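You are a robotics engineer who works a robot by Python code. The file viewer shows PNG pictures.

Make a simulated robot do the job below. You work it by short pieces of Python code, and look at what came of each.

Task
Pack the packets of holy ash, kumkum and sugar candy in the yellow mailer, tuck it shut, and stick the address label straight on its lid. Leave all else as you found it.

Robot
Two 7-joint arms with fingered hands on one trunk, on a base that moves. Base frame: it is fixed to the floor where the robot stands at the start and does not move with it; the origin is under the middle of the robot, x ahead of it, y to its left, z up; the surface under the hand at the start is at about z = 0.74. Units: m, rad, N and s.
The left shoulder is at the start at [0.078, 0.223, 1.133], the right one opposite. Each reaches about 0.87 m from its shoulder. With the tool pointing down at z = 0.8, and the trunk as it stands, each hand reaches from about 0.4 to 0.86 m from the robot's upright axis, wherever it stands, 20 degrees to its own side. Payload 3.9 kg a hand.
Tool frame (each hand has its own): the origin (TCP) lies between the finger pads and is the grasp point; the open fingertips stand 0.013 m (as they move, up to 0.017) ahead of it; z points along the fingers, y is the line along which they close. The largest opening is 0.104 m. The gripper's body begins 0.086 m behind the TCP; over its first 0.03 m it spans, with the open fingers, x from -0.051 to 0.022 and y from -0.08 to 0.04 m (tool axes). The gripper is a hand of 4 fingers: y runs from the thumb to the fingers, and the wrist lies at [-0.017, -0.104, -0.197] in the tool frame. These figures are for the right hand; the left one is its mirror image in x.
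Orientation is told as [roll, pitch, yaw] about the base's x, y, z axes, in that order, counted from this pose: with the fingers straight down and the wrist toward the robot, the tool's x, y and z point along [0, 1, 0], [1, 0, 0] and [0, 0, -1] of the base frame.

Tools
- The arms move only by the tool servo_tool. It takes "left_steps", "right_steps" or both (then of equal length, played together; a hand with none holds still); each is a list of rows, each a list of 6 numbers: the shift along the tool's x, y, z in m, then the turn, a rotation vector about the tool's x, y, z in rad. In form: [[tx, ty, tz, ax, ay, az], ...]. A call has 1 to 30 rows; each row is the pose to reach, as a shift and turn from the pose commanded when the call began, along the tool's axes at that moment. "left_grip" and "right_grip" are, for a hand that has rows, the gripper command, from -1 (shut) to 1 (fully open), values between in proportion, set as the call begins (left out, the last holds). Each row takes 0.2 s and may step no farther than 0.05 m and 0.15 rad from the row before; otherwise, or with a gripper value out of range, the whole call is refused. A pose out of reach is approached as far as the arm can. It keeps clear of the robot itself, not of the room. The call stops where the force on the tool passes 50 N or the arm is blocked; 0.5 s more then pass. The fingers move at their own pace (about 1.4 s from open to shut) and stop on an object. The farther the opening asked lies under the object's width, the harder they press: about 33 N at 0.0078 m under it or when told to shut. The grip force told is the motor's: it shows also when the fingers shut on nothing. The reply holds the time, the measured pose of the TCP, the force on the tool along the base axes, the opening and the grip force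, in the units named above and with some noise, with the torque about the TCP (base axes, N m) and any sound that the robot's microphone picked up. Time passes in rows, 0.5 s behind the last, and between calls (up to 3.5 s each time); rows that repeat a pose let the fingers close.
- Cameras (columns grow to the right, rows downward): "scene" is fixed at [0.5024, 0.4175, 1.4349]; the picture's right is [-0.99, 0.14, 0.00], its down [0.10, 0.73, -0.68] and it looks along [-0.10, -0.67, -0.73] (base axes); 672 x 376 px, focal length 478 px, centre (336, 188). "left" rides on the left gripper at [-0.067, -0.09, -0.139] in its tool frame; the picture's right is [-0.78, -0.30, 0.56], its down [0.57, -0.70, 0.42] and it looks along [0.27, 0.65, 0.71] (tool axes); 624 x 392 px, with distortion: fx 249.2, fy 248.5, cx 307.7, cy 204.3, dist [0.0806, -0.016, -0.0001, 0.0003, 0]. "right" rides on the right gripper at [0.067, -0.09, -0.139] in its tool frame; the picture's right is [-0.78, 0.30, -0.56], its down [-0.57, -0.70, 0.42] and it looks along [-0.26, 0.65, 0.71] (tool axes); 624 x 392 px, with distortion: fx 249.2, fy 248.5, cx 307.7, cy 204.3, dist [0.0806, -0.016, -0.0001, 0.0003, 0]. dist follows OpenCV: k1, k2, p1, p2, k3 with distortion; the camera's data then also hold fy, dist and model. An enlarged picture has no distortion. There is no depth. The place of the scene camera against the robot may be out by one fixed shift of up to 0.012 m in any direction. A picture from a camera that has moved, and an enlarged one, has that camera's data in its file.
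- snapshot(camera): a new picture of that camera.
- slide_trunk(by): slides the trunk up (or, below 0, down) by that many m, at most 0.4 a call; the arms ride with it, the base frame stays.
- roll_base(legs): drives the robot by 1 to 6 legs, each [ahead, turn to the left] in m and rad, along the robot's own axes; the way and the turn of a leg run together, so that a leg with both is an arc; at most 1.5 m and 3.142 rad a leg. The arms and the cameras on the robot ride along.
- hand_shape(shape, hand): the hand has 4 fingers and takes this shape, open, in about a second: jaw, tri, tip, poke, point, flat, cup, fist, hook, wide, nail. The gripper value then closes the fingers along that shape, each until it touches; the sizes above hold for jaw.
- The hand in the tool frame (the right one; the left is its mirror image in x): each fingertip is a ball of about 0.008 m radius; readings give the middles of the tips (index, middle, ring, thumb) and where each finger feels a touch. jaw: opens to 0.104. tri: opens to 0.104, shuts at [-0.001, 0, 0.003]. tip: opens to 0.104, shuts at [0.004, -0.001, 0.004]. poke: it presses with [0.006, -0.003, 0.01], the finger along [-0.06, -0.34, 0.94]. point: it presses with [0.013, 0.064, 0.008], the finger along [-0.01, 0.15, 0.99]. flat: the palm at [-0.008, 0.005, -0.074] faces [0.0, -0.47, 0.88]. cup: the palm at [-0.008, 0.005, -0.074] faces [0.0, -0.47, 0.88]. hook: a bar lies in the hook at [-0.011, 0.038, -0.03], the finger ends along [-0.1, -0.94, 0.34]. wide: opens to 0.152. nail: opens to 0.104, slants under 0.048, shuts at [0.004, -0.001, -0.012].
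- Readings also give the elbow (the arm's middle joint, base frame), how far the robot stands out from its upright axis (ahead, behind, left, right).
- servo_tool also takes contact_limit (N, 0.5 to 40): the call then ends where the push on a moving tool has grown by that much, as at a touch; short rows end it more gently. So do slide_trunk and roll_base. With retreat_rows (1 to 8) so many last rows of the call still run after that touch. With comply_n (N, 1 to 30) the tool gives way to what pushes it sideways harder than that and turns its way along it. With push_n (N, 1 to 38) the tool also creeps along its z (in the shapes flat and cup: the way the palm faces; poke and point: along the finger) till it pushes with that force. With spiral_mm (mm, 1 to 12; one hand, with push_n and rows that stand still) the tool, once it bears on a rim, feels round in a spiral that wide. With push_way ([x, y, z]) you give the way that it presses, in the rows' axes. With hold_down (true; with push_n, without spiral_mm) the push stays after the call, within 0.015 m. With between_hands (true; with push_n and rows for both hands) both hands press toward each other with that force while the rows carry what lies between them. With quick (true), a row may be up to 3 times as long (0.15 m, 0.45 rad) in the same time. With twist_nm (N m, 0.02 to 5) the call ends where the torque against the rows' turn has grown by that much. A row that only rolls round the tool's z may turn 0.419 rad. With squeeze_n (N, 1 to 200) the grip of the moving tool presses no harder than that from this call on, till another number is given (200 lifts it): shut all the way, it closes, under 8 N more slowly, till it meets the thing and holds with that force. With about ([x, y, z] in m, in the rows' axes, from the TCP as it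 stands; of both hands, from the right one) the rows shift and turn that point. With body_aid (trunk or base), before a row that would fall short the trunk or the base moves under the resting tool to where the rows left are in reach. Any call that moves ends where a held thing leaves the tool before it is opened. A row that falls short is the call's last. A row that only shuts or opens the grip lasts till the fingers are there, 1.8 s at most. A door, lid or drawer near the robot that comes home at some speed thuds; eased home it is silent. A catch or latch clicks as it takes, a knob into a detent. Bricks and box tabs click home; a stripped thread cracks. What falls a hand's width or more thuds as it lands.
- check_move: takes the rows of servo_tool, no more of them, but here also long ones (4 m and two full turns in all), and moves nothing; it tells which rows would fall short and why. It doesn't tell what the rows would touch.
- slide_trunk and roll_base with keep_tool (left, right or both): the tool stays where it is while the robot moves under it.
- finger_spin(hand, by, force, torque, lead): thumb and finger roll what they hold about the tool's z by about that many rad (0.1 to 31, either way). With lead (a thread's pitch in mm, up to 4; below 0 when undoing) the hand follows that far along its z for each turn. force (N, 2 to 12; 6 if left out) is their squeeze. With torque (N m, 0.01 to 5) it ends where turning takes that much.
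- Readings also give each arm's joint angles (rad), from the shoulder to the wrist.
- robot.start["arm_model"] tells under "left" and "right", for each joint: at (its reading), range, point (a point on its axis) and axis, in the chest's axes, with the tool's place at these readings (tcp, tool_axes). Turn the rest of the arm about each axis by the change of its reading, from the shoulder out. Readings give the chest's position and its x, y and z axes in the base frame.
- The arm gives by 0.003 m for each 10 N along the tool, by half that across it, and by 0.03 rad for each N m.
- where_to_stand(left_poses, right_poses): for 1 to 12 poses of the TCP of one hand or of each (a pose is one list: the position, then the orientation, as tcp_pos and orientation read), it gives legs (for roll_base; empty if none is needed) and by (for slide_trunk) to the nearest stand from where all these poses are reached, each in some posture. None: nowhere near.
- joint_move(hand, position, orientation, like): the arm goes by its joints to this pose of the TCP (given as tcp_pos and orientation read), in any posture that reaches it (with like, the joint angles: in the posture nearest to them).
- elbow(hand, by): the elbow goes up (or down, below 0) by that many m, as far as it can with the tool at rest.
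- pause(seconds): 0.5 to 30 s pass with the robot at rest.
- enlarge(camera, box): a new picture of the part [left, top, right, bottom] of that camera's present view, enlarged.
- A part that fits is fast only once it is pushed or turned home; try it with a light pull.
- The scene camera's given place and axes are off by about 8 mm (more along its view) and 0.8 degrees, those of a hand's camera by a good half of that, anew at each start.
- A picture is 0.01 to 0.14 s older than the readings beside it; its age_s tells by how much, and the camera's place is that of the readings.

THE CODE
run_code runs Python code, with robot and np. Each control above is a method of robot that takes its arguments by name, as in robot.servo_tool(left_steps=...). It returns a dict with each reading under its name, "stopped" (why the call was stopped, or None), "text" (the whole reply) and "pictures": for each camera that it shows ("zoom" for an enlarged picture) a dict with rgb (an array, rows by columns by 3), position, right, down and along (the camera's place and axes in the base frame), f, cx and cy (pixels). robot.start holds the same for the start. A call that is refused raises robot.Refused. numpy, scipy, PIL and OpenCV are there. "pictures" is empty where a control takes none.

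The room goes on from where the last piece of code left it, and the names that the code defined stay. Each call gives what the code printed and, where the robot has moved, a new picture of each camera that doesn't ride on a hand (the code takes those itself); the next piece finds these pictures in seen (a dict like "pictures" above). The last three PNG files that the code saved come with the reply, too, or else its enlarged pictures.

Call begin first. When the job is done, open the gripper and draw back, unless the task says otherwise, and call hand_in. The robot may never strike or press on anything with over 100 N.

Request:
begin()

```text
The code runs in /workdir/runs/start0.
t: 0.0
left_tcp_pos: [0.4919, 0.1194, 0.9653]
left_orientation: [0.0, 0.001, 0.0]
left_contact_force: [0.4, 0.0, 0.1]
left_torque: [-0.03, 0.04, 0.0]
left_grip_width: 0.1037
left_finger_force: 0.1
left_shape: jaw
left_fingertips: [[-0.012, 0.0586, 0.0031], [0.0113, 0.0599, 0.0047], [0.0349, 0.0603, 0.0006], [0.0004, -0.06, 0.0003]]
left_joint angles: [0.374, -0.096, -0.337, 2.248, -0.251, -2.009, 0.293]
left_elbow: [0.2, 0.1762, 0.8734]
right_tcp_pos: [0.5236, -0.3063, 1.0184]
right_orientation: [0.001, 0.001, 0.0]
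right_contact_force: [0.3, 0.1, -0.6]
right_torque: [-0.02, -0.02, 0.01]
right_grip_width: 0.1036
right_finger_force: 0.0
right_shape: jaw
right_fingertips: [[0.0122, 0.0595, 0.0036], [-0.0107, 0.0595, 0.004], [-0.0348, 0.0585, -0.0002], [0.0007, -0.0605, 0.0007]]
right_joint angles: [0.405, 0.682, 0.087, 2.25, 0.675, -1.913, 0.461]
right_elbow: [0.2107, -0.3969, 0.9407]
trunk travel left (down, up): [-0.584, 0.356]
robot x, y, heading: [0.0022, 0.001, -0.006]
stands out: [0.601, 0.235, 0.289, 0.474]
chest position: [0.0007, 0.0004, 1.1317]
chest axes: [[1.0, 0.0, -0.0002], [0.0, 1.0, 0.0001], [0.0002, -0.0001, 1.0]]
at 0 s; pictures: scene
```

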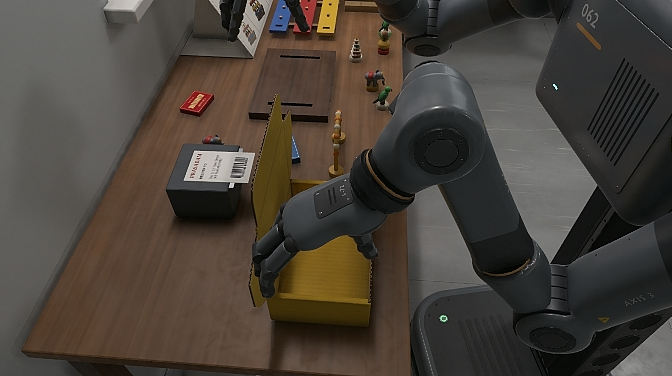

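```python
from PIL import Image
import json
print(robot.start.keys())
print({k:v for k,v in robot.start.items() if k not in('pictures','text')})
def save(p,name,scale=1):
    im=Image.fromarray(p['rgb'])
    if scale!=1: im=im.resize((int(im.width*scale),int(im.height*scale)),Image.LANCZOS)
    im.save(name)
r=robot.snapshot(camera='left'); pl=r['pictures']['left']; save(pl,'l.png',2)
r=robot.snapshot(camera='right'); pr=r['pictures']['right']; save(pr,'r.png',2)
r=robot.snapshot(camera='scene'); ps=r['pictures']['scene']; save(ps,'s.png',2)
for p in (pl,pr,ps): print({k:v for k,v in p.items() if k!='rgb'})
```

```text
dict_keys(['stopped', 'text', 't', 'left_tcp_pos', 'left_orientation', 'left_contact_force', 'left_torque', 'left_grip_width', 'left_finger_force', 'left_shape', 'left_fingertips', 'left_joint angles', 'left_elbow', 'right_tcp_pos', 'right_orientation', 'right_contact_force', 'right_torque', 'right_grip_width', 'right_finger_force', 'right_shape', 'right_fingertips', 'right_joint angles', 'right_elbow', 'trunk travel left (down, up)', 'robot x, y, heading', 'stands out', 'chest position', 'chest axes', 'pictures', 'arm_model'])
{'stopped': None, 't': 0.0, 'left_tcp_pos': [0.4919, 0.1194, 0.9653], 'left_orientation': [0.0, 0.001, 0.0], 'left_contact_force': [0.4, 0.0, 0.1], 'left_torque': [-0.03, 0.04, 0.0], 'left_grip_width': 0.1037, 'left_finger_force': 0.1, 'left_shape': 'jaw', 'left_fingertips': [[-0.012, 0.0586, 0.0031], [0.0113, 0.0599, 0.0047], [0.0349, 0.0603, 0.0006], [0.0004, -0.06, 0.0003]], 'left_joint angles': [0.374, -0.096, -0.337, 2.248, -0.251, -2.009, 0.293], 'left_elbow': [0.2, 0.1762, 0.8734], 'right_tcp_pos': [0.5236, -0.3063, 1.0184], 'right_orientation': [0.001, 0.001, 0.0], 'right_contact_force': [0.3, 0.1, -0.6], 'right_torque': [-0.02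, -0.02, 0.01], 'right_grip_width': 0.1036, 'right_finger_force': 0.0, 'right_shape': 'jaw', 'right_fingertips': [[0.0122, 0.0595, 0.0036], [-0.0107, 0.0595, 0.004], [-0.0348, 0.0585, -0.0002], [0.0007, -0.0605, 0.0007]], 'right_joint angles': [0.405, 0.682, 0.087, 2.25, 0.675, -1.913, 0.461], 'right_elbow': [0.2107, -0.3969, 0.9407], 'trunk travel left (down, up)': [-0.584, 0.356], 'robot x, y, heading': [0.0022, 0.001, -0.006], 'stands out': [0.601, 0.235, 0.289, 0.474], 'chest position': [0.0007, 0.0004, 1.1317], 'chest axes': [[1.0, 0.0, -0.0002], [0.0, 1.0, 0.0001], [0.0002, -0.0001, 1.0]], 'arm_model': {'left': {'at': [0.37367, -0.09547, -0.33632, 2.24764, -0.25168, -2.008, 0.29356], 'range': [[-1.15192, 2.96706], [-0.40143, 2.56563], [-2.56563, 2.56563], [0.03491, 2.51327], [-2.86234, 2.86234], [-2.00713, 2.00713], [-3.00197, 3.00197]], 'point': [[0.0698, 0.1536, 0.0001], [0.0773, 0.2227, 0.0014], [0.1066, 0.2128, -0.0797], [0.1996, 0.177, -0.2583], [0.2707, 0.1378, -0.1796], [0.3863, 0.136, 0.0304], [0.4194, 0.136, -0.0135]], 'axis': [[0.0, -0.9554, -0.2954], [0.9309, -0.1079, 0.349], [-0.3371, 0.1142, 0.9345], [-0.4401, -0.8966, -0.0492], [-0.4377, 0.262, -0.8601], [-0.2309, -0.9573, -0.1741], [-0.6019, 0.0, 0.7986]], 'slides': [False, False, False, False, False, False, False], 'tcp': [0.4908, 0.1192, -0.1661], 'tool_axes': [[-0.0001, 1.0, -0.0001], [1.0, 0.0001, 0.0001], [0.0001, -0.0001, -1.0]]}, 'right': {'at': [0.40544, 0.68295, 0.08762, 2.25008, 0.67579, -1.91218, 0.46129], 'range': [[-1.15192, 2.96706], [-0.40143, 2.56563], [-2.56563, 2.56563], [0.03491, 2.51327], [-2.86234, 2.86234], [-2.00713, 2.00713], [-3.00197, 3.00197]], 'point': [[0.0698, -0.1534, 0.0001], [0.0779, -0.2225, 0.0017], [0.1097, -0.2753, -0.0594], [0.2106, -0.3971, -0.1891], [0.2875, -0.3646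, -0.1128], [0.4188, -0.3225, 0.0834], [0.4519, -0.3225, 0.0395]], 'axis': [[0.0, -0.9553, 0.2956], [-0.9189, -0.1166, -0.3769], [0.366, -0.6089, -0.7038], [-0.2273, -0.7918, 0.5669], [0.4722, 0.4195, 0.7753], [0.3555, -0.8954, 0.268], [0.602, 0.0, -0.7985]], 'slides': [False, False, False, False, False, False, False], 'tcp': [0.5233, -0.3057, -0.1132], 'tool_axes': [[-0.0001, 1.0, -0.0001], [1.0, 0.0001, 0.0002], [0.0002, -0.0001, -1.0]]}}}
{'position': array([0.4018, 0.052 , 1.1044]), 'right': array([-0.297 , -0.7755, -0.5571]), 'down': array([-0.7012,  0.5731, -0.424 ]), 'along': array([ 0.6482,  0.2648, -0.714 ]), 'f': 249.2, 'cx': 307.7, 'cy': 204.3, 'fy': 248.5, 'dist': array([ 0.0806, -0.016 , -0.0001,  0.0003,  0.    ]), 'model': 'radial', 'age_s': 0.021}
{'position': array([ 0.4347, -0.2381,  1.157 ]), 'right': array([ 0.2968, -0.7756,  0.557 ]), 'down': array([-0.7009, -0.5732, -0.4246]), 'along': array([ 0.6486, -0.2643, -0.7138]), 'f': 249.2, 'cx': 307.7, 'cy': 204.3, 'fy': 248.5, 'dist': array([ 0.0806, -0.016 , -0.0001,  0.0003,  0.    ]), 'model': 'radial', 'age_s': 0.032}
{'position': array([0.5024, 0.4175, 1.4349]), 'right': array([-0.99  ,  0.1413,  0.    ]), 'down': array([ 0.1036,  0.7256, -0.6803]), 'along': array([-0.0961, -0.6734, -0.733 ]), 'f': 477.8, 'cx': 336.0, 'cy': 188.0, 'age_s': 0.067}
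at 0 s; pictures: l.png, r.png, s.png
```

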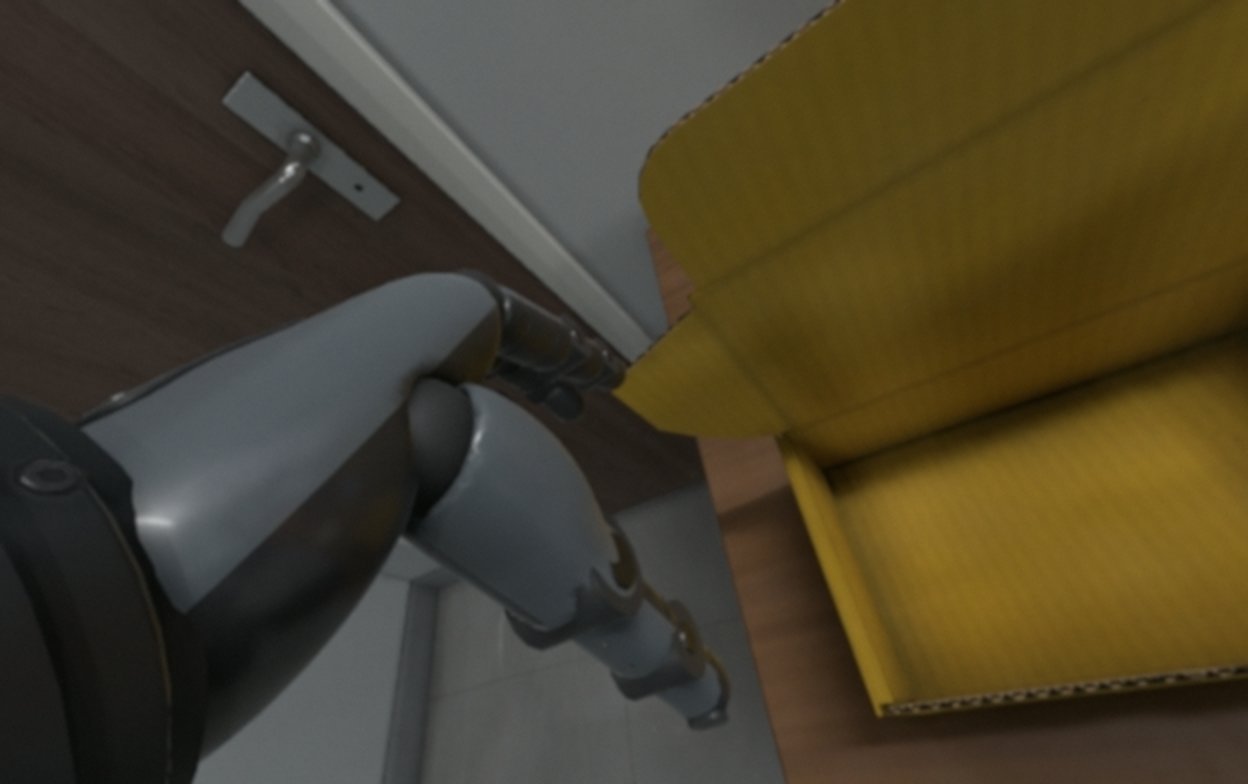

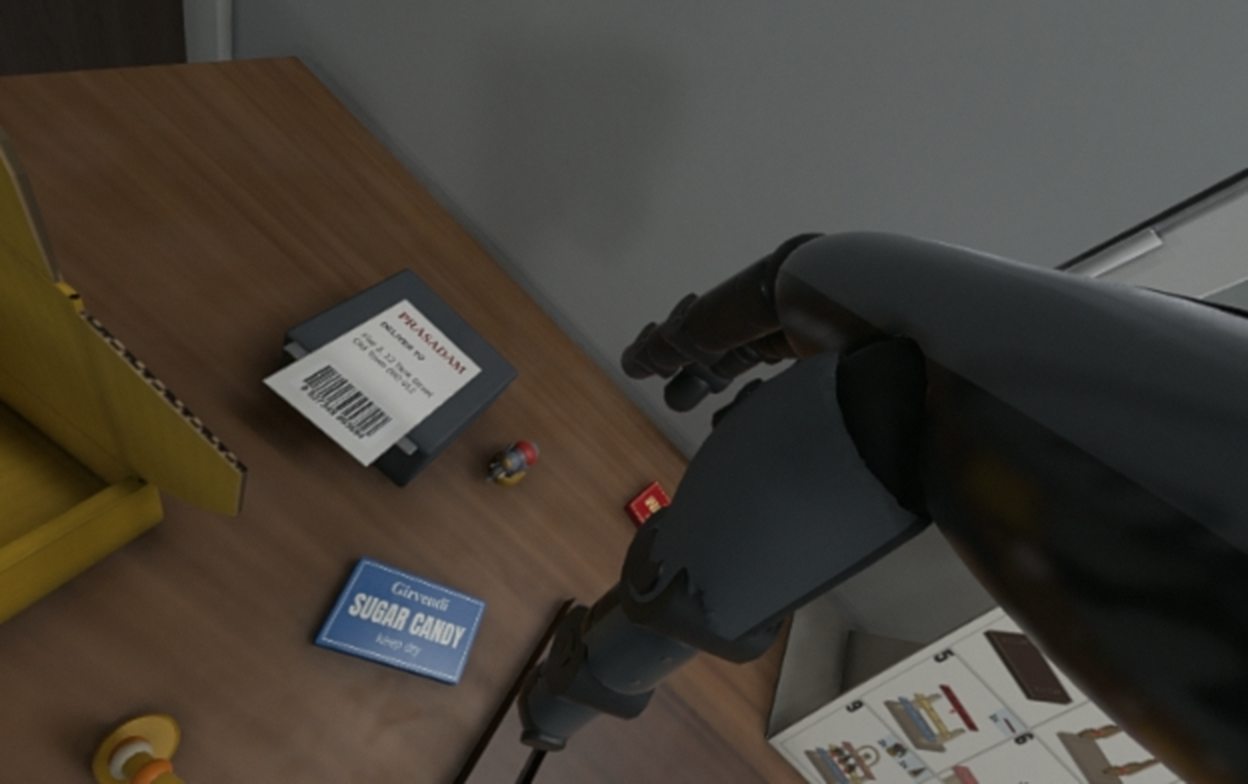

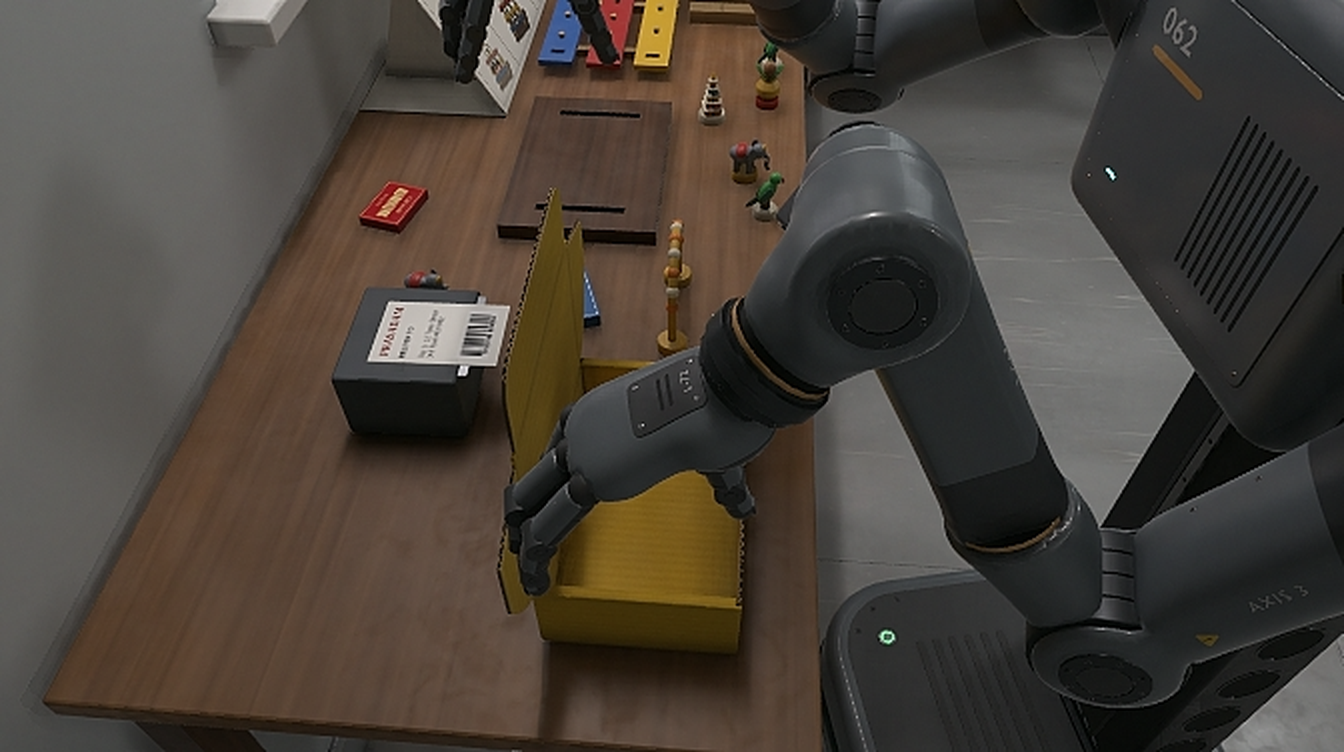

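```python
import cv2
from scipy.spatial.transform import Rotation as Rot
np.set_printoptions(precision=4,suppress=True)
R0=np.array([[0,1,0],[1,0,0],[0,0,-1.]]).T
def o2R(o): return Rot.from_euler('xyz',o).as_matrix()@R0
def R2o(R): return Rot.from_matrix(R@R0.T).as_euler('xyz')
def ray(p,u,v):
    fy=p.get('fy',p['f'])
    if 'dist' in p and p['dist'] is not None:
        K=np.array([[p['f'],0,p['cx']],[0,fy,p['cy']],[0,0,1.]])
        x,y=cv2.undistortPoints(np.array([[[u,v]]],float),K,np.array(p['dist'],float))[0,0]
    else: x,y=(u-p['cx'])/p['f'],(v-p['cy'])/fy
    d=np.array(p['right'])*x+np.array(p['down'])*y+np.array(p['along'])
    return np.array(p['position']),d/np.linalg.norm(d)
def onz(p,u,v,z):
    o,d=ray(p,u,v); return o+d*(z-o[2])/d[2]
def proj(p,X):
    X=np.atleast_2d(X)-p['position']
    c=np.c_[X@p['right'],X@p['down'],X@p['along']]
    x=c[:,0]/c[:,2]; y=c[:,1]/c[:,2]
    if 'dist' in p and p['dist'] is not None:
        k=p['dist']; r2=x*x+y*y; s=1+k[0]*r2+k[1]*r2*r2+k[4]*r2**3
        x,y=x*s+2*k[2]*x*y+k[3]*(r2+2*x*x), y*s+k[2]*(r2+2*y*y)+2*k[3]*x*y
    return np.c_[x*p['f']+p['cx'],y*p.get('fy',p['f'])+p['cy']]
def tri(obs):
    A=np.zeros((3,3));b=np.zeros(3)
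    rs=[ray(*o) for o in obs]
    for o,d in rs:
        M=np.eye(3)-np.outer(d,d);A+=M;b+=M@o
    X=np.linalg.solve(A,b)
    return X,[round(float(np.linalg.norm(np.cross(X-o,d))),4) for o,d in rs]
def snap(c): return robot.snapshot(camera=c)['pictures'][c]
def zoom(c,box): return robot.enlarge(camera=c,box=list(box))['pictures']['zoom']
z1=zoom('scene',[150,60,330,230]); save(z1,'z1.png'); print(z1['rgb'].shape,{k:v for k,v in z1.items() if k!='rgb'})
z2=zoom('scene',[200,0,420,140]); save(z2,'z2.png')
z3=zoom('scene',[220,150,420,340]); save(z3,'z3.png')
for n,(u,v) in dict(red=(197,102),boxFL=(369,326),boxBL=(271,319),tblc=(410,370),tblc2=(22,352),pr1=(175,216),pr2=(235,218),tblfar=(402,30)).items(): print(n,onz(ps,u,v,0.74))
```

```text
(376, 672, 3) {'position': array([0.5024, 0.4175, 1.4349]), 'right': array([-0.99  ,  0.1413,  0.    ]), 'down': array([ 0.1036,  0.7256, -0.6803]), 'along': array([-0.0961, -0.6734, -0.733 ]), 'f': 1056.7, 'cx': 548.3, 'cy': 283.1, 'age_s': 0.067}
red [ 0.6996 -0.5444  0.74  ]
boxFL [0.4018 0.078  0.74  ]
boxBL [0.553  0.0444 0.74  ]
tblc [0.3553 0.1548 0.74  ]
tblc2 [0.9266 0.0456 0.74  ]
pr1 [ 0.7214 -0.1925  0.74  ]
pr2 [ 0.6096 -0.1717  0.74  ]
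tblfar [ 0.137  -0.8051  0.74  ]
at 0 s; pictures: z1.png, z2.png, z3.png
```

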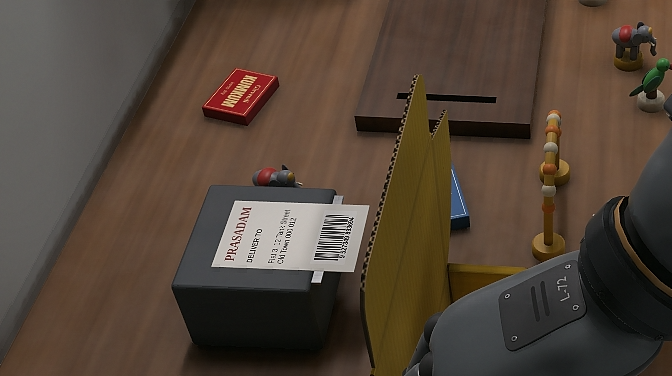

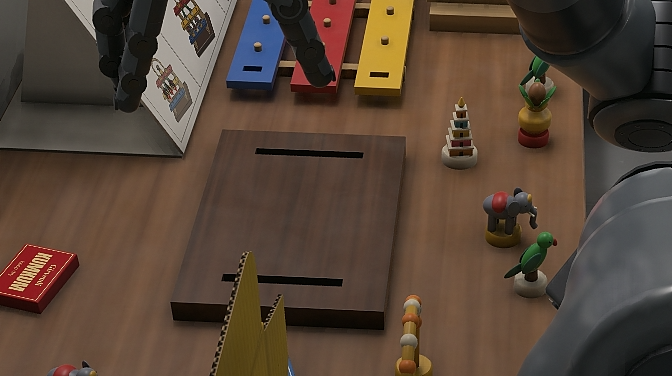

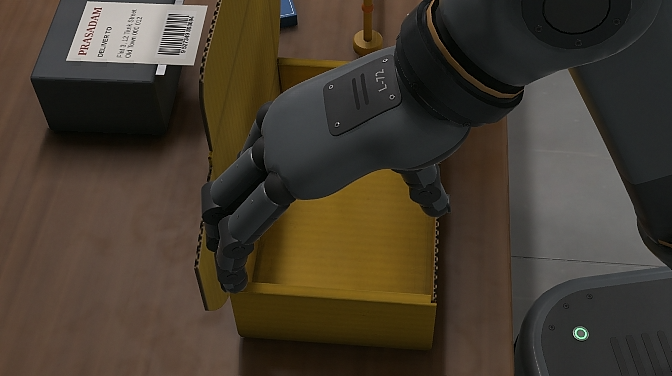

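```python
S={}
def upd(r):
    for k,v in r.items():
        if k not in('pictures','text'): S[k]=v
    return r
upd(robot.start)
r=robot.snapshot(camera='scene'); print(r.keys())
def pose(h): return np.array(S[h+'_tcp_pos']),o2R(S[h+'_orientation'])
def rows_to(h,wps,step=0.04,astep=0.12,start=None):
    p0,Rr=start if start is not None else pose(h)
    rows=[];pc,Rc=p0,Rr
    for p,R in wps:
        p=pc if p is None else np.array(p,float); R=Rc if R is None else R
        rv=Rot.from_matrix(Rc.T@R).as_rotvec()
        n=max(1,int(np.ceil(max(np.linalg.norm(p-pc)/step,np.linalg.norm(rv)/astep)-1e-9)))
        for i in range(1,n+1):
            pi=pc+(p-pc)*i/n; Ri=Rc@Rot.from_rotvec(rv*i/n).as_matrix()
            rows.append(list(map(float,np.r_[Rr.T@(pi-p0),Rot.from_matrix(Rr.T@Ri).as_rotvec()])))
        pc,Rc=p,R
    return rows
def rep(h,r=None):
    print(h,'pos',np.array(S[h+'_tcp_pos']),'ori',np.array(S[h+'_orientation']),'F',S[h+'_contact_force'],'w',S[h+'_grip_width'],'gf',S[h+'_finger_force'],'stopped:',S.get('stopped'))
def extra(r):
    ls=[l for l in r['text'].split('\n') if not any(l.startswith(k) for k in ('t:','left_tcp','left_ori','left_contact','left_torque','left_grip','left_finger_f','left_shape','left_fingertips','left_joint','left_elbow','right_tcp','right_ori','right_contact','right_torque','right_grip','right_finger_f','right_shape','right_fingertips','right_joint','right_elbow','trunk travel','robot x','stands out','chest'))]
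    if ls: print('  >>',' | '.join(ls))
def go(h,p=None,R=None,wps=None,step=0.04,astep=0.12,grip=None,hold=0,quiet=False,**kw):
    wps=wps or [(p,R)]
    rows=rows_to(h,wps,step,astep)
    if len(rows)+hold>30:
        raise ValueError('too many rows %d'%len(rows))
    rows+= [rows[-1]]*hold
    a={h+'_steps':rows}
    if grip is not None: a[h+'_grip']=float(grip)
    r=upd(robot.servo_tool(**a,**kw))
    if not quiet: rep(h); extra(r)
    return r
def chk(h,p=None,R=None,wps=None):
    rows=rows_to(h,wps or [(p,R)],0.1,0.3)
    r=robot.check_move(**{h+'_steps':rows}); print(r['text']); return r
p,R=pose('left')
chk('left',wps=[(p+[0,0.03,0.08],None),([0.40,0.40,1.05],None)])
```

```text
dict_keys(['stopped', 'text', 'taken', 'pictures'])
left hand would fall short: row 1, 2, 3, 4 (row 1: the arm would meet the robot's body; short by 0.083 m and 0.0 rad; another posture of the arm reaches the last pose; with body_aid the robot looks for a place from which the rows are in reach)
left fingertips at the last pose, as now bent (base frame): [[0.458, 0.388, 1.047], [0.459, 0.411, 1.046], [0.459, 0.435, 1.05], [0.339, 0.4, 1.049]]
at 0 s; pictures: scene
```

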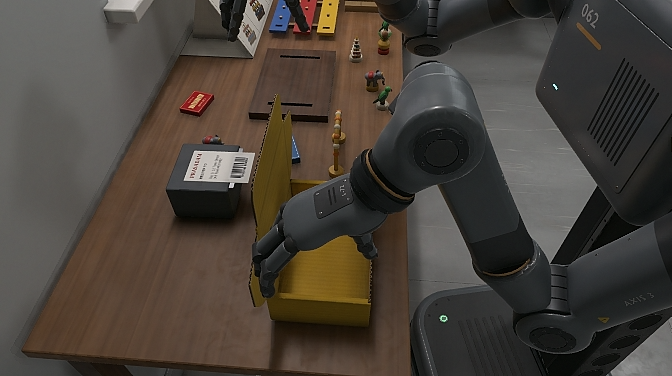

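```python
p,R=pose('left')
chk('left',wps=[(p+[0,0.15,0.0],None)])
chk('left',wps=[(p+[0,0.15,0.0],None),([0.42,0.45,0.965],o2R([0,0,0.5]))])
chk('left',wps=[(p+[0,0.15,0.0],None),([0.30,0.55,0.965],o2R([0,0,0.9]))])
print(robot.elbow.__doc__)
```

```text
left hand would fall short: row 2 (row 2: the arm would meet the robot's body; short by 0.007 m and 0.0 rad; another posture of the arm reaches the last pose; with body_aid the robot looks for a place from which the rows are in reach)
left fingertips at the last pose, as now bent (base frame): [[0.55, 0.257, 0.962], [0.551, 0.28, 0.961], [0.551, 0.304, 0.965], [0.431, 0.269, 0.964]]
left hand would fall short: row 2, 3, 4 (row 2: the arm would meet the robot's body; short by 0.007 m and 0.0 rad; another posture of the arm reaches the last pose; with body_aid the robot looks for a place from which the rows are in reach)
left fingertips at the last pose, as now bent (base frame): [[0.477, 0.468, 0.962], [0.466, 0.488, 0.961], [0.455, 0.509, 0.965], [0.366, 0.421, 0.964]]
left hand would fall short: row 2, 3, 4, 5, 6 (row 2: the arm would meet the robot's body; short by 0.007 m and 0.0 rad; another posture of the arm reaches the last pose; with body_aid the robot looks for a place from which the rows are in reach)
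left fingertips at the last pose, as now bent (base frame): [[0.345, 0.588, 0.962], [0.328, 0.604, 0.961], [0.309, 0.618, 0.965], [0.262, 0.503, 0.964]]
None
at 0 s; pictures: scene
```

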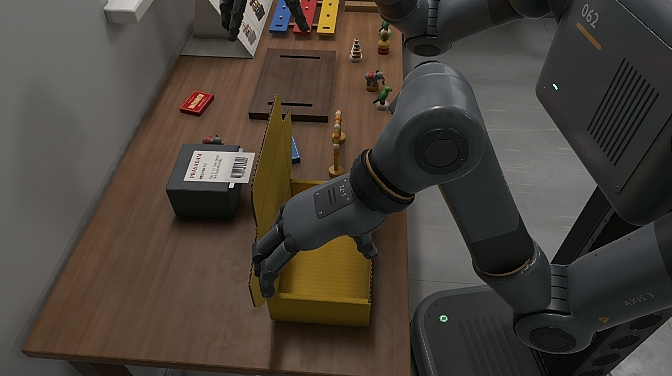

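```python
r=upd(robot.slide_trunk(by=0.15)); rep('left'); rep('right'); extra(r)
r=upd(robot.elbow(hand='left',by=0.10)); rep('left'); extra(r); print(S['left_joint angles'],S['left_elbow'])
p,R=pose('left')
chk('left',wps=[(p+[0,0.15,0.0],None),([0.30,0.55,1.1],o2R([0,0,0.9]))])
```

```text
left pos [0.4921 0.1182 1.1141] ori [0.    0.003 0.   ] F [0.2, 0.8, -0.1] w 0.1037 gf 0.0 stopped: None
right pos [ 0.5243 -0.307   1.1672] ori [0.001 0.001 0.   ] F [0.0, 0.0, 0.5] w 0.1036 gf 0.1 stopped: None
left pos [0.4921 0.1195 1.1164] ori [0.    0.001 0.   ] F [0.8, 0.0, -0.3] w 0.1037 gf 0.0 stopped: None
  >> left hand out of reach, approached as far as the arm can: row 1
[0.379, -0.096, -0.335, 2.246, -0.251, -2.012, 0.293] [0.2004, 0.1787, 1.0232]
left hand would fall short: row 2, 3, 4, 5, 6 (row 2: the arm would meet the robot's body; short by 0.007 m and 0.0 rad; another posture of the arm reaches the last pose; with body_aid the robot looks for a place from which the rows are in reach)
left fingertips at the last pose, as now bent (base frame): [[0.345, 0.588, 1.096], [0.327, 0.603, 1.095], [0.309, 0.618, 1.099], [0.262, 0.503, 1.098]]
at 3 s; pictures: scene
```

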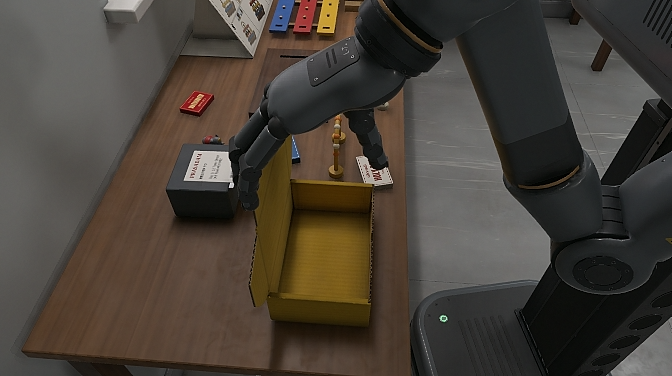

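```python
AM=robot.start['arm_model']
def fk(h,q,full=False):
    m=AM[h]; T=np.eye(4); pts=[]
    for i in range(7):
        a=np.array(m['axis'][i]);a/=np.linalg.norm(a);pt=np.array(m['point'][i])
        pts.append((T@np.r_[pt,1])[:3])
        Ri=Rot.from_rotvec(a*(q[i]-m['at'][i])).as_matrix()
        Ti=np.eye(4);Ti[:3,:3]=Ri;Ti[:3,3]=pt-Ri@pt
        T=T@Ti
    p=(T@np.r_[m['tcp'],1])[:3]; R=T[:3,:3]@np.array(m['tool_axes']).T
    return (p,R,np.array(pts)) if full else (p,R)
def chest(): return np.array(S['chest position']),np.array(S['chest axes']).T
from scipy.optimize import least_squares
def ik(h,p,R,q0=None,ch=None,w=0.01):
    cp,cR=ch or chest()
    pl=cR.T@(np.array(p)-cp); Rl=cR.T@R
    rg=np.array(AM[h]['range']); q0=np.array(S[h+'_joint angles'] if q0 is None else q0)
    q0=np.clip(q0,rg[:,0]+1e-3,rg[:,1]-1e-3)
    def f(q):
        a,b=fk(h,q); return np.r_[(a-pl)*10,Rot.from_matrix(b@Rl.T).as_rotvec()*2,w*(q-q0)]
    s=least_squares(f,q0,bounds=(rg[:,0],rg[:,1]))
    return s.x,np.linalg.norm(s.fun[:3])/10,np.linalg.norm(s.fun[3:6])/2
for h in('left','right'):
    p,R,pts=fk(h,S[h+'_joint angles'],True); cp,cR=chest(); print(cR@p+cp,R2o(cR@R)); print(pts+cp)
rng=np.random.default_rng(0)
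for o,p in (([0,0,0.9],[0.30,0.55,1.1]),([0,0,0],[0.45,0.45,1.05]),([0,0,0.0],[0.49,0.3,1.1])):
  print(p,o)
  for q0 in ([0.405, 0.682, 0.087, 2.25, 0.675, -1.913, 0.461],[0.405, 0.682, -0.087, 2.25, -0.675, -1.913, -0.461],S['left_joint angles']):
    q,e,ea=ik('left',p,o2R(o),q0); print(q,round(e,4),round(ea,4),fk('left',q,True)[2][3]+cp)
```

```text
[0.4906 0.1189 1.1144] [ 0.0007  0.0008 -0.0007]
[[0.0694 0.1536 1.2795]
 [0.077  0.2227 1.2808]
 [0.1067 0.2127 1.1999]
 [0.2005 0.1767 1.0218]
 [0.2714 0.1375 1.1007]
 [0.3863 0.1357 1.3111]
 [0.4194 0.1357 1.2672]]
[ 0.5228 -0.3055  1.1669] [0.0008 0.     0.0006]
[[ 0.0694 -0.1534  1.2795]
 [ 0.0775 -0.2225  1.2811]
 [ 0.1095 -0.2752  1.22  ]
 [ 0.2109 -0.3968  1.0905]
 [ 0.2875 -0.3644  1.1671]
 [ 0.4183 -0.3226  1.3637]
 [ 0.4514 -0.3225  1.3198]]
[0.3, 0.55, 1.1] [0, 0, 0.9]
[-0.1861  0.4283  0.7757  2.4377  0.3219 -1.9209  0.4353] 0.0 0.0 [0.034  0.3618 1.0264]
[ 0.3695  0.1091  0.9576  2.3547 -0.2312 -1.9928 -0.1735] 0.0 0.0 [0.1971 0.2708 1.0205]
[ 0.1419  0.2212  0.8555  2.3905 -0.0064 -2.0042  0.0756] 0.0 0.0 [0.1327 0.3068 1.0079]
[0.45, 0.45, 1.05] [0, 0, 0]
[-0.0733  0.5505  0.4678  2.2314  0.7211 -1.6433  0.0019] 0.0 0.0 [0.0742 0.3862 1.039 ]
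[ 0.3404  0.0656  0.6955  2.1748  0.2287 -1.9286 -0.4816] 0.0 0.0 [0.1933 0.2537 1.0163]
[ 0.2063  0.1927  0.6052  2.1966  0.3895 -1.8736 -0.3233] 0.0 0.0 [0.1569 0.2917 1.01  ]
[0.49, 0.3, 1.1] [0, 0, 0.0]
[ 0.1541  0.628   0.0592  2.3764  0.5653 -1.7855  0.4439] 0.0 0.0 [0.1439 0.3921 1.0542]
[ 0.3943 -0.0784  0.2538  2.2826 -0.0618 -1.9914 -0.1868] 0.0 0.0 [0.2083 0.1981 1.0226]
[ 0.3275  0.0668  0.1888  2.3062  0.0858 -1.983  -0.0376] 0.0 0.0 [0.1947 0.2405 1.0157]
at 3 s; pictures: none, as the robot has not moved
```

```python
def jm(h,p,R,like=None):
    a=dict(hand=h,position=list(map(float,p)),orientation=list(map(float,R2o(R))))
    if like is not None: a['like']=list(map(float,like))
    r=upd(robot.joint_move(**a)); rep(h); extra(r); print(S[h+'_joint angles'],S[h+'_elbow']); return r
jm('left',[0.30,0.55,1.1],o2R([0,0,0.9]),like=[-0.1861,0.4283,0.7757,2.4377,0.3219,-1.9209,0.4353])
ps=snap('scene'); save(ps,'s.png',2)
z1=zoom('scene',[240,80,420,340]); save(z1,'z1.png',2)
z2=zoom('scene',[270,100,410,200]); save(z2,'z2.png',2)
```

```text
left pos [0.3003 0.5522 1.1006] ori [0.002 0.002 0.897] F [-0.4, -0.1, -0.6] w 0.1037 gf 0.0 stopped: None
[-0.656, 0.749, 0.805, 2.471, 0.675, -1.632, 0.838] [-0.0754, 0.4229, 1.1268]
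at 6 s; pictures: scene, s.png, z1.png, z2.png
```

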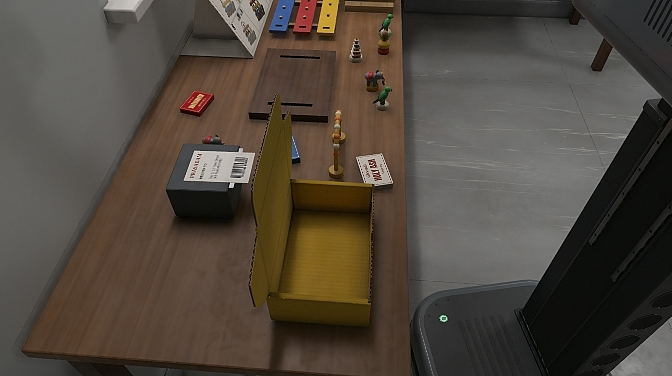

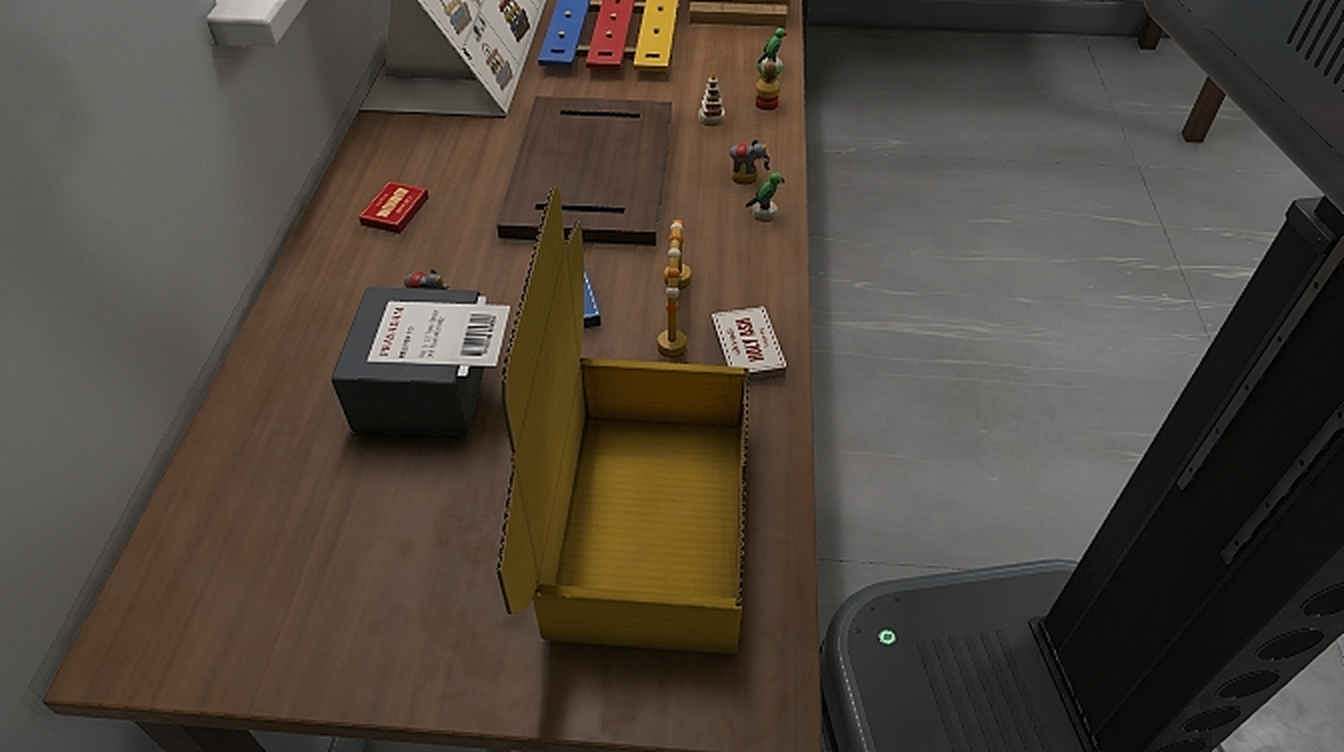

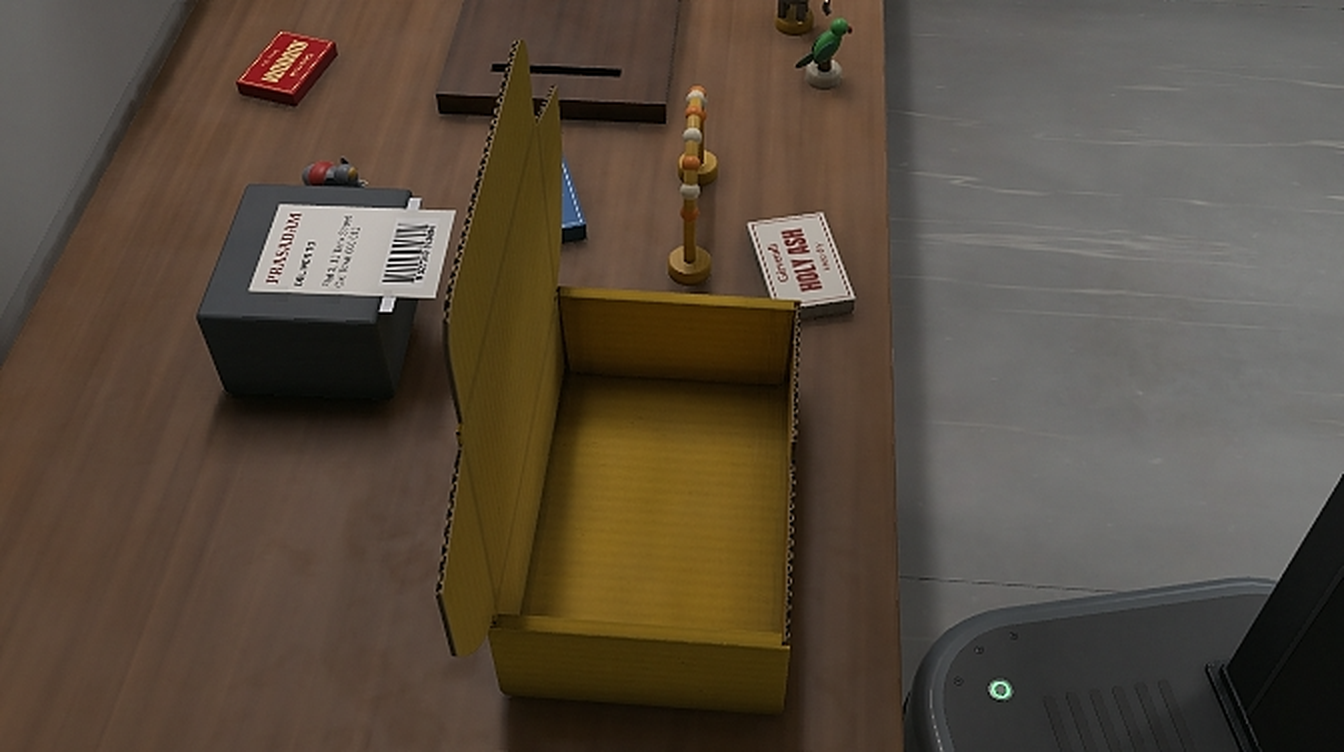

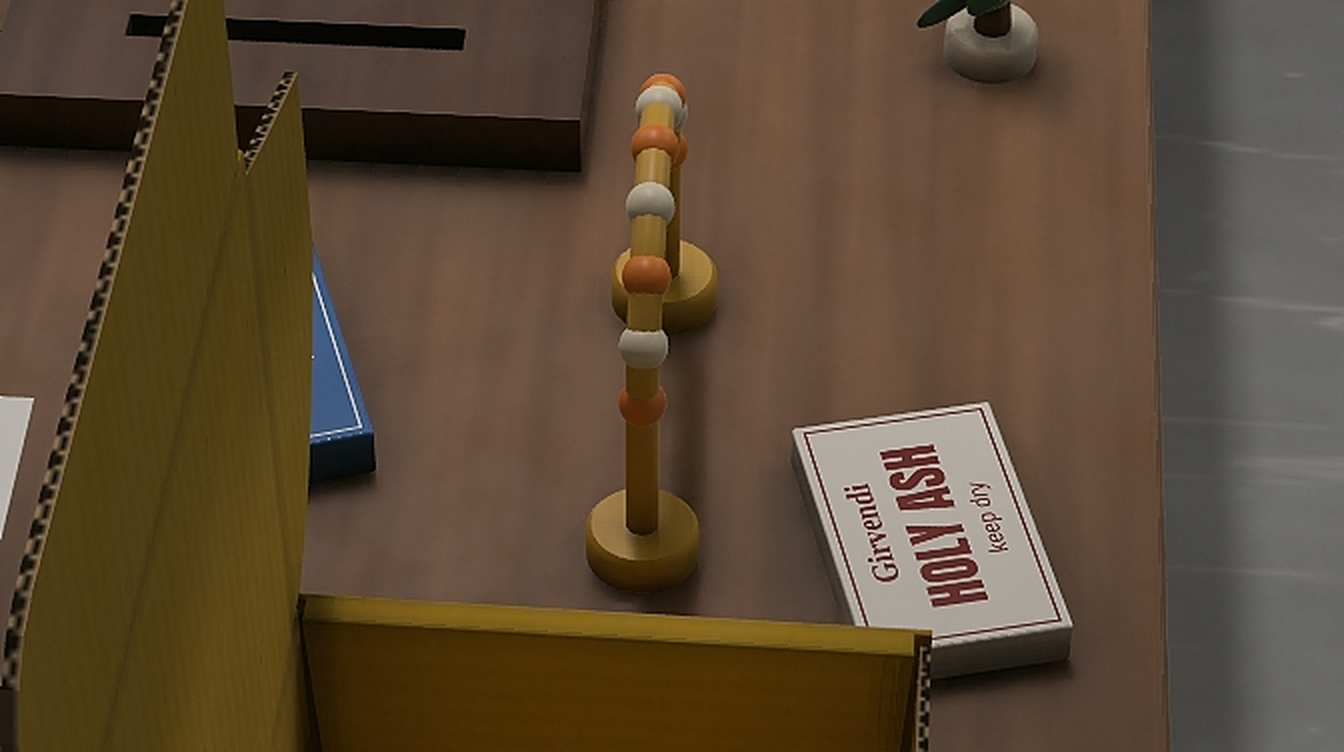

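```python
pr2=snap('right'); save(pr2,'r.png',2)
pl2=snap('left'); save(pl2,'l.png',2)
zb=zoom('scene',[235,220,385,335]); save(zb,'z1.png',2)
ZS1=z1; ZS2=z2
```

```text
at 6 s; pictures: r.png, l.png, z1.png
```

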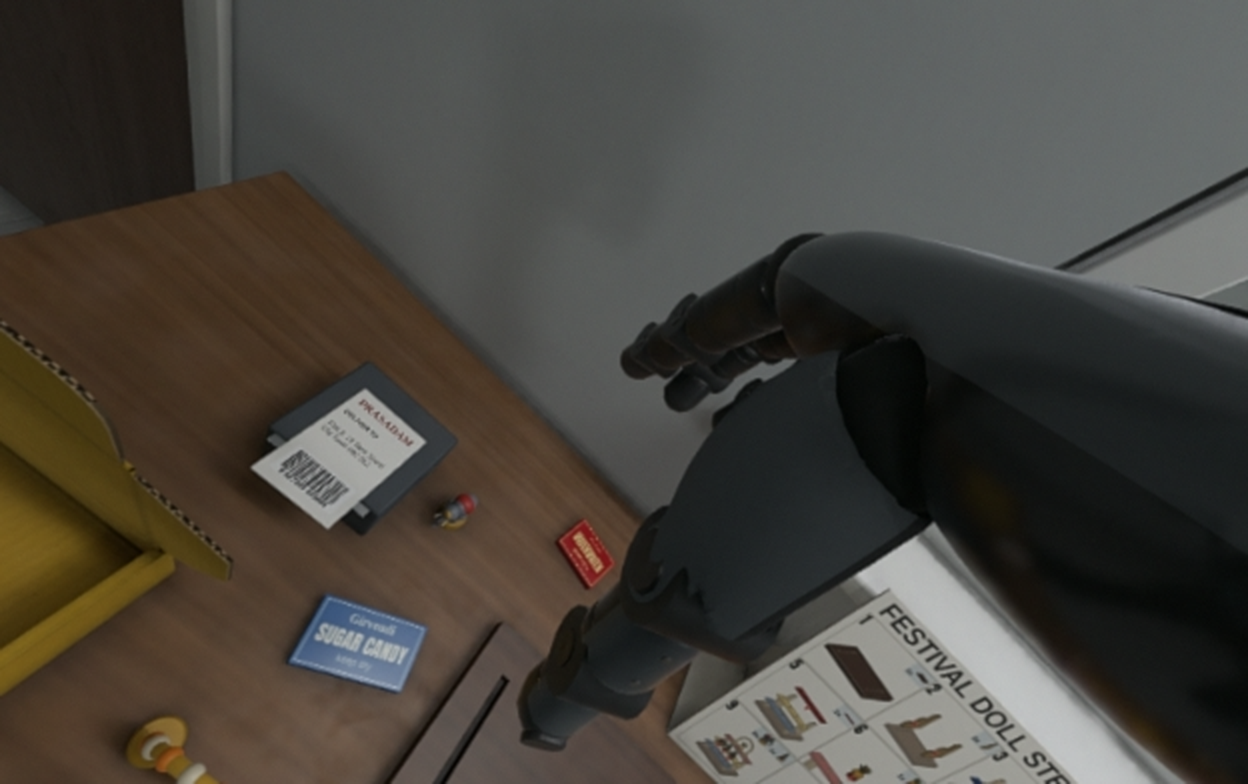

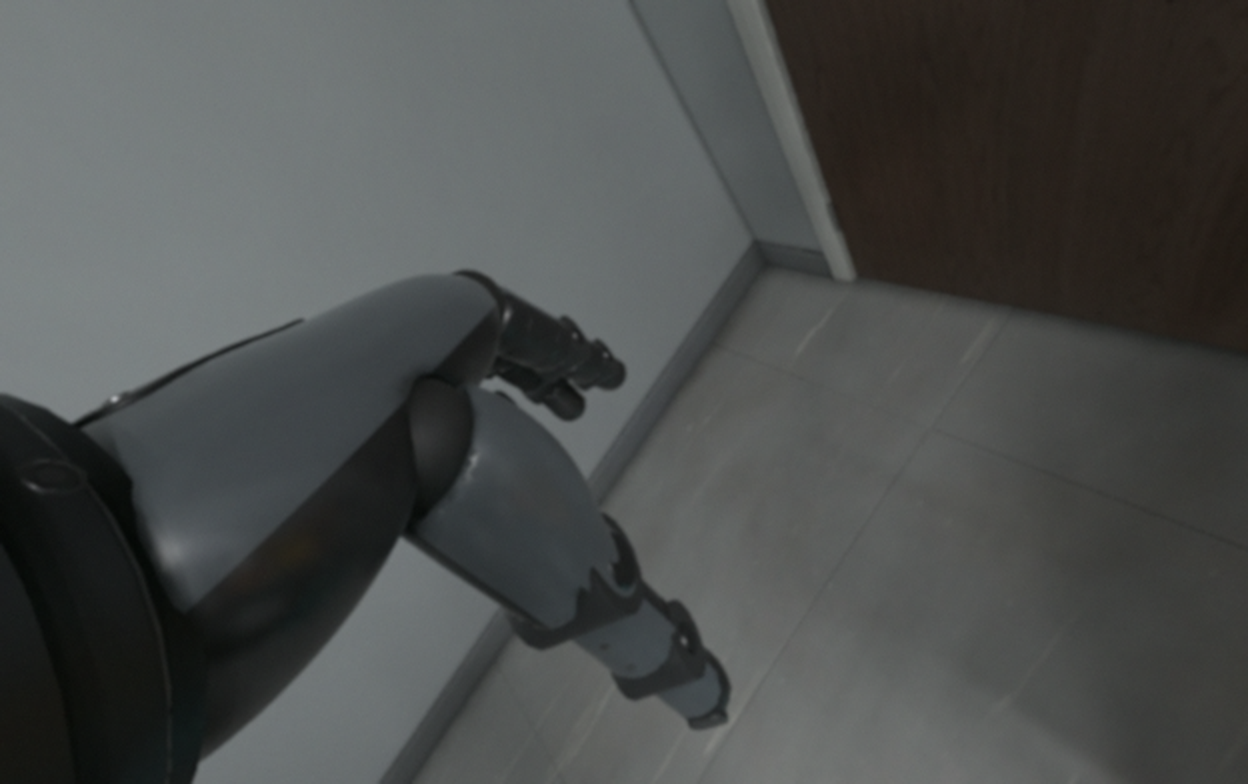

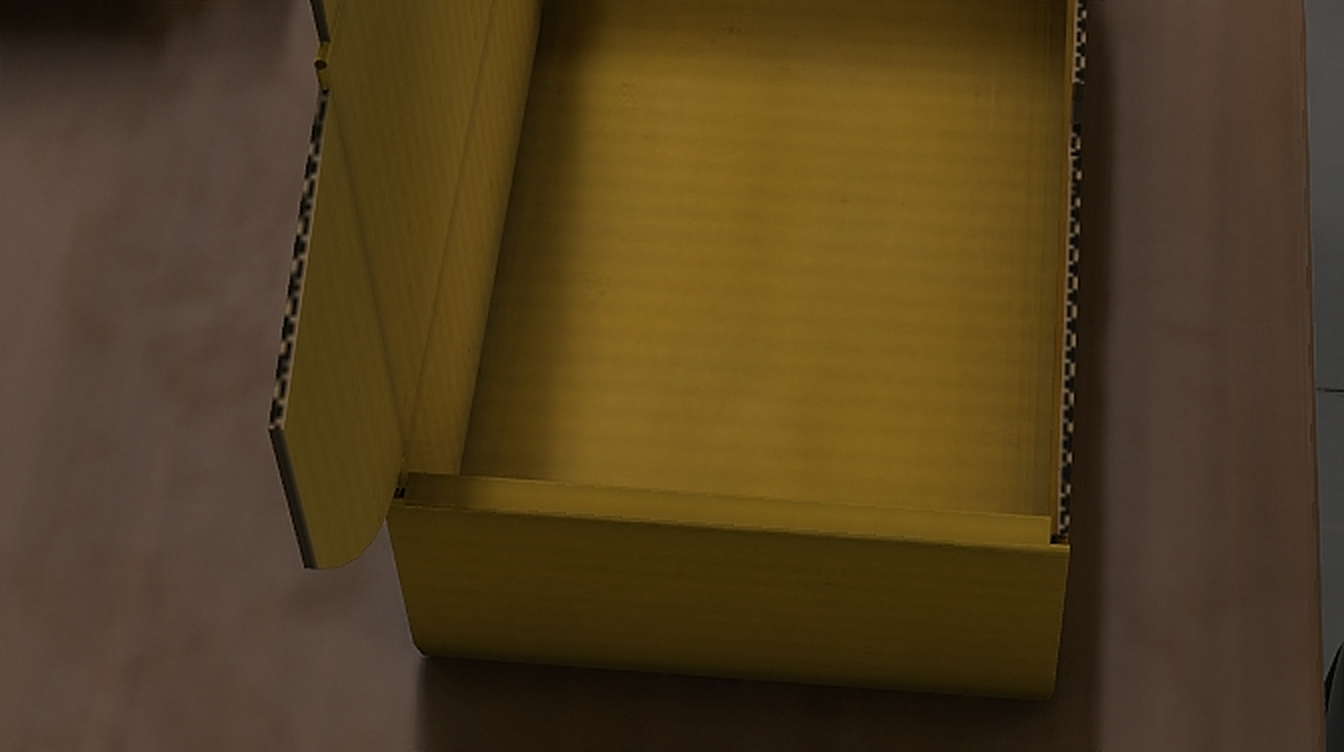

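```python
def T2(*obs,s=2): 
    return tri([(p,(u+0.5)/s-0.5,(v+0.5)/s-0.5) for p,u,v in obs])
def Z2(p,u,v,z,s=2): return onz(p,(u+0.5)/s-0.5,(v+0.5)/s-0.5,z)
for a,b in zip([(362,558),(485,600),(457,684),(315,642)],[(327,595),(427,627),(400,692),(290,660)]):
    print('sugar',T2((pr,*a),(pr2,*b)),Z2(pr,*a,0.752),Z2(pr2,*b,0.752))
print('sugar near-left',T2((pr,315,642),(pr2,290,660),(ZS2,373,432)))
for a,b,c in zip([(405,299),(482,369),(367,466),(263,381)],[(365,389),(426,441),(328,528),(251,466)],[(249,292),(281,205),(456,210),(437,298)]):
    print('label',T2((pr,*a),(pr2,*b),(ZS1,*c)))
for a in [(792,428),(989,402),(1071,623)]: print('ash',Z2(ZS2,*a,0.752))
print('ash bottom',Z2(ZS2,1069,660,0.74))
for a in [(281,31),(336,42),(294,93),(237,81)]: print('kum',Z2(ZS1,*a,0.752))
for a in [(584,520),(614,561),(590,586),(558,541)]: print('kum',Z2(pr2,*a,0.752))
print('arch feet',Z2(ZS2,642,525,0.75),Z2(ZS2,664,272,0.75))
print('box FL top',T2((pl,880,714),(zb,1068,545)))
print('box BL top',T2((pl,778,438),(zb,390,503)))
print('box BL inner bottom',T2((pl,828,470),(zb,460,478)))
print('lid TL',T2((pl,692,297),(zb,320,65)))
print('dustflap L tip',T2((pl,615,392),(zb,272,430)))
print('dustflap L tip2',T2((pl,660,428),(zb,308,567)))
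print('lid TR',T2((pr,62,285),(pr2,127,465),(ZS2,243,160)))
print('dust R tip',T2((pr,245,470),(pr2,231,560),(ZS2,292,72)))
print('box BR top',T2((pr,157,486),(pr2,170,556),(ZS2,302,596)))
print('box BL bot',Z2(zb,425,656,0.74),'FL bot',Z2(zb,1053,697,0.74))
```

```text
sugar (array([ 0.5414, -0.2556,  0.7547]), [0.0009, 0.0009]) [ 0.5422 -0.2549  0.752 ] [ 0.5418 -0.2566  0.752 ]
sugar (array([ 0.555 , -0.3499,  0.7548]), [0.0013, 0.0013]) [ 0.5567 -0.3496  0.752 ] [ 0.5548 -0.3515  0.752 ]
sugar (array([ 0.5003, -0.3598,  0.7487]), [0.0001, 0.0001]) [ 0.4999 -0.3587  0.752 ] [ 0.4998 -0.3591  0.752 ]
sugar (array([ 0.4947, -0.2658,  0.693 ]), [0.0006, 0.0006]) [ 0.4873 -0.2618  0.752 ] [ 0.4888 -0.2637  0.752 ]
sugar near-left (array([ 0.4807, -0.2601,  0.7965]), [0.0013, 0.0041, 0.0047])
label (array([ 0.6801, -0.1726,  0.8506]), [0.0016, 0.0027, 0.0012])
label (array([ 0.6655, -0.2428,  0.8539]), [0.0016, 0.0033, 0.0017])
label (array([ 0.5594, -0.2233,  0.854 ]), [0.0005, 0.0033, 0.0028])
label (array([ 0.5733, -0.1526,  0.8511]), [0.0007, 0.0039, 0.0034])
ash [ 0.3595 -0.2914  0.752 ]
ash [ 0.3036 -0.294   0.752 ]
ash [ 0.2998 -0.2079  0.752 ]
ash bottom [ 0.2997 -0.2058  0.74  ]
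kum [ 0.7044 -0.5746  0.752 ]
kum [ 0.6586 -0.5526  0.752 ]
kum [ 0.6894 -0.4891  0.752 ]
kum [ 0.7352 -0.5111  0.752 ]
kum [ 0.7461 -0.4645  0.752 ]
kum [ 0.7201 -0.5253  0.752 ]
kum [ 0.6748 -0.5046  0.752 ]
kum [ 0.7022 -0.4426  0.752 ]
arch feet [ 0.4056 -0.2617  0.75  ] [ 0.3847 -0.3633  0.75  ]
box FL top (array([0.4142, 0.0964, 0.8479]), [0.0053, 0.0053])
box BL top (array([0.5491, 0.0652, 0.8419]), [0.0009, 0.0009])
box BL inner bottom (array([0.5314, 0.0519, 0.8212]), [0.0053, 0.0053])
lid TL (array([0.546 , 0.0533, 0.9746]), [0.0034, 0.0034])
dustflap L tip (array([0.5605, 0.1083, 0.9423]), [0.0023, 0.0023])
dustflap L tip2 (array([0.5608, 0.1096, 0.8972]), [0.0008, 0.0008])
lid TR (array([ 0.5063, -0.1406,  0.9859]), [0.001, 0.0036, 0.0043])
dust R tip (array([ 0.4937, -0.1997,  0.9605]), [0.0008, 0.0035, 0.0041])
box BR top (array([ 0.5031, -0.1566,  0.8455]), [0.002, 0.0023, 0.0043])
box BL bot [0.5513 0.0468 0.74  ] FL bot [0.4032 0.0787 0.74  ]
at 6 s; pictures: none, as the robot has not moved
```

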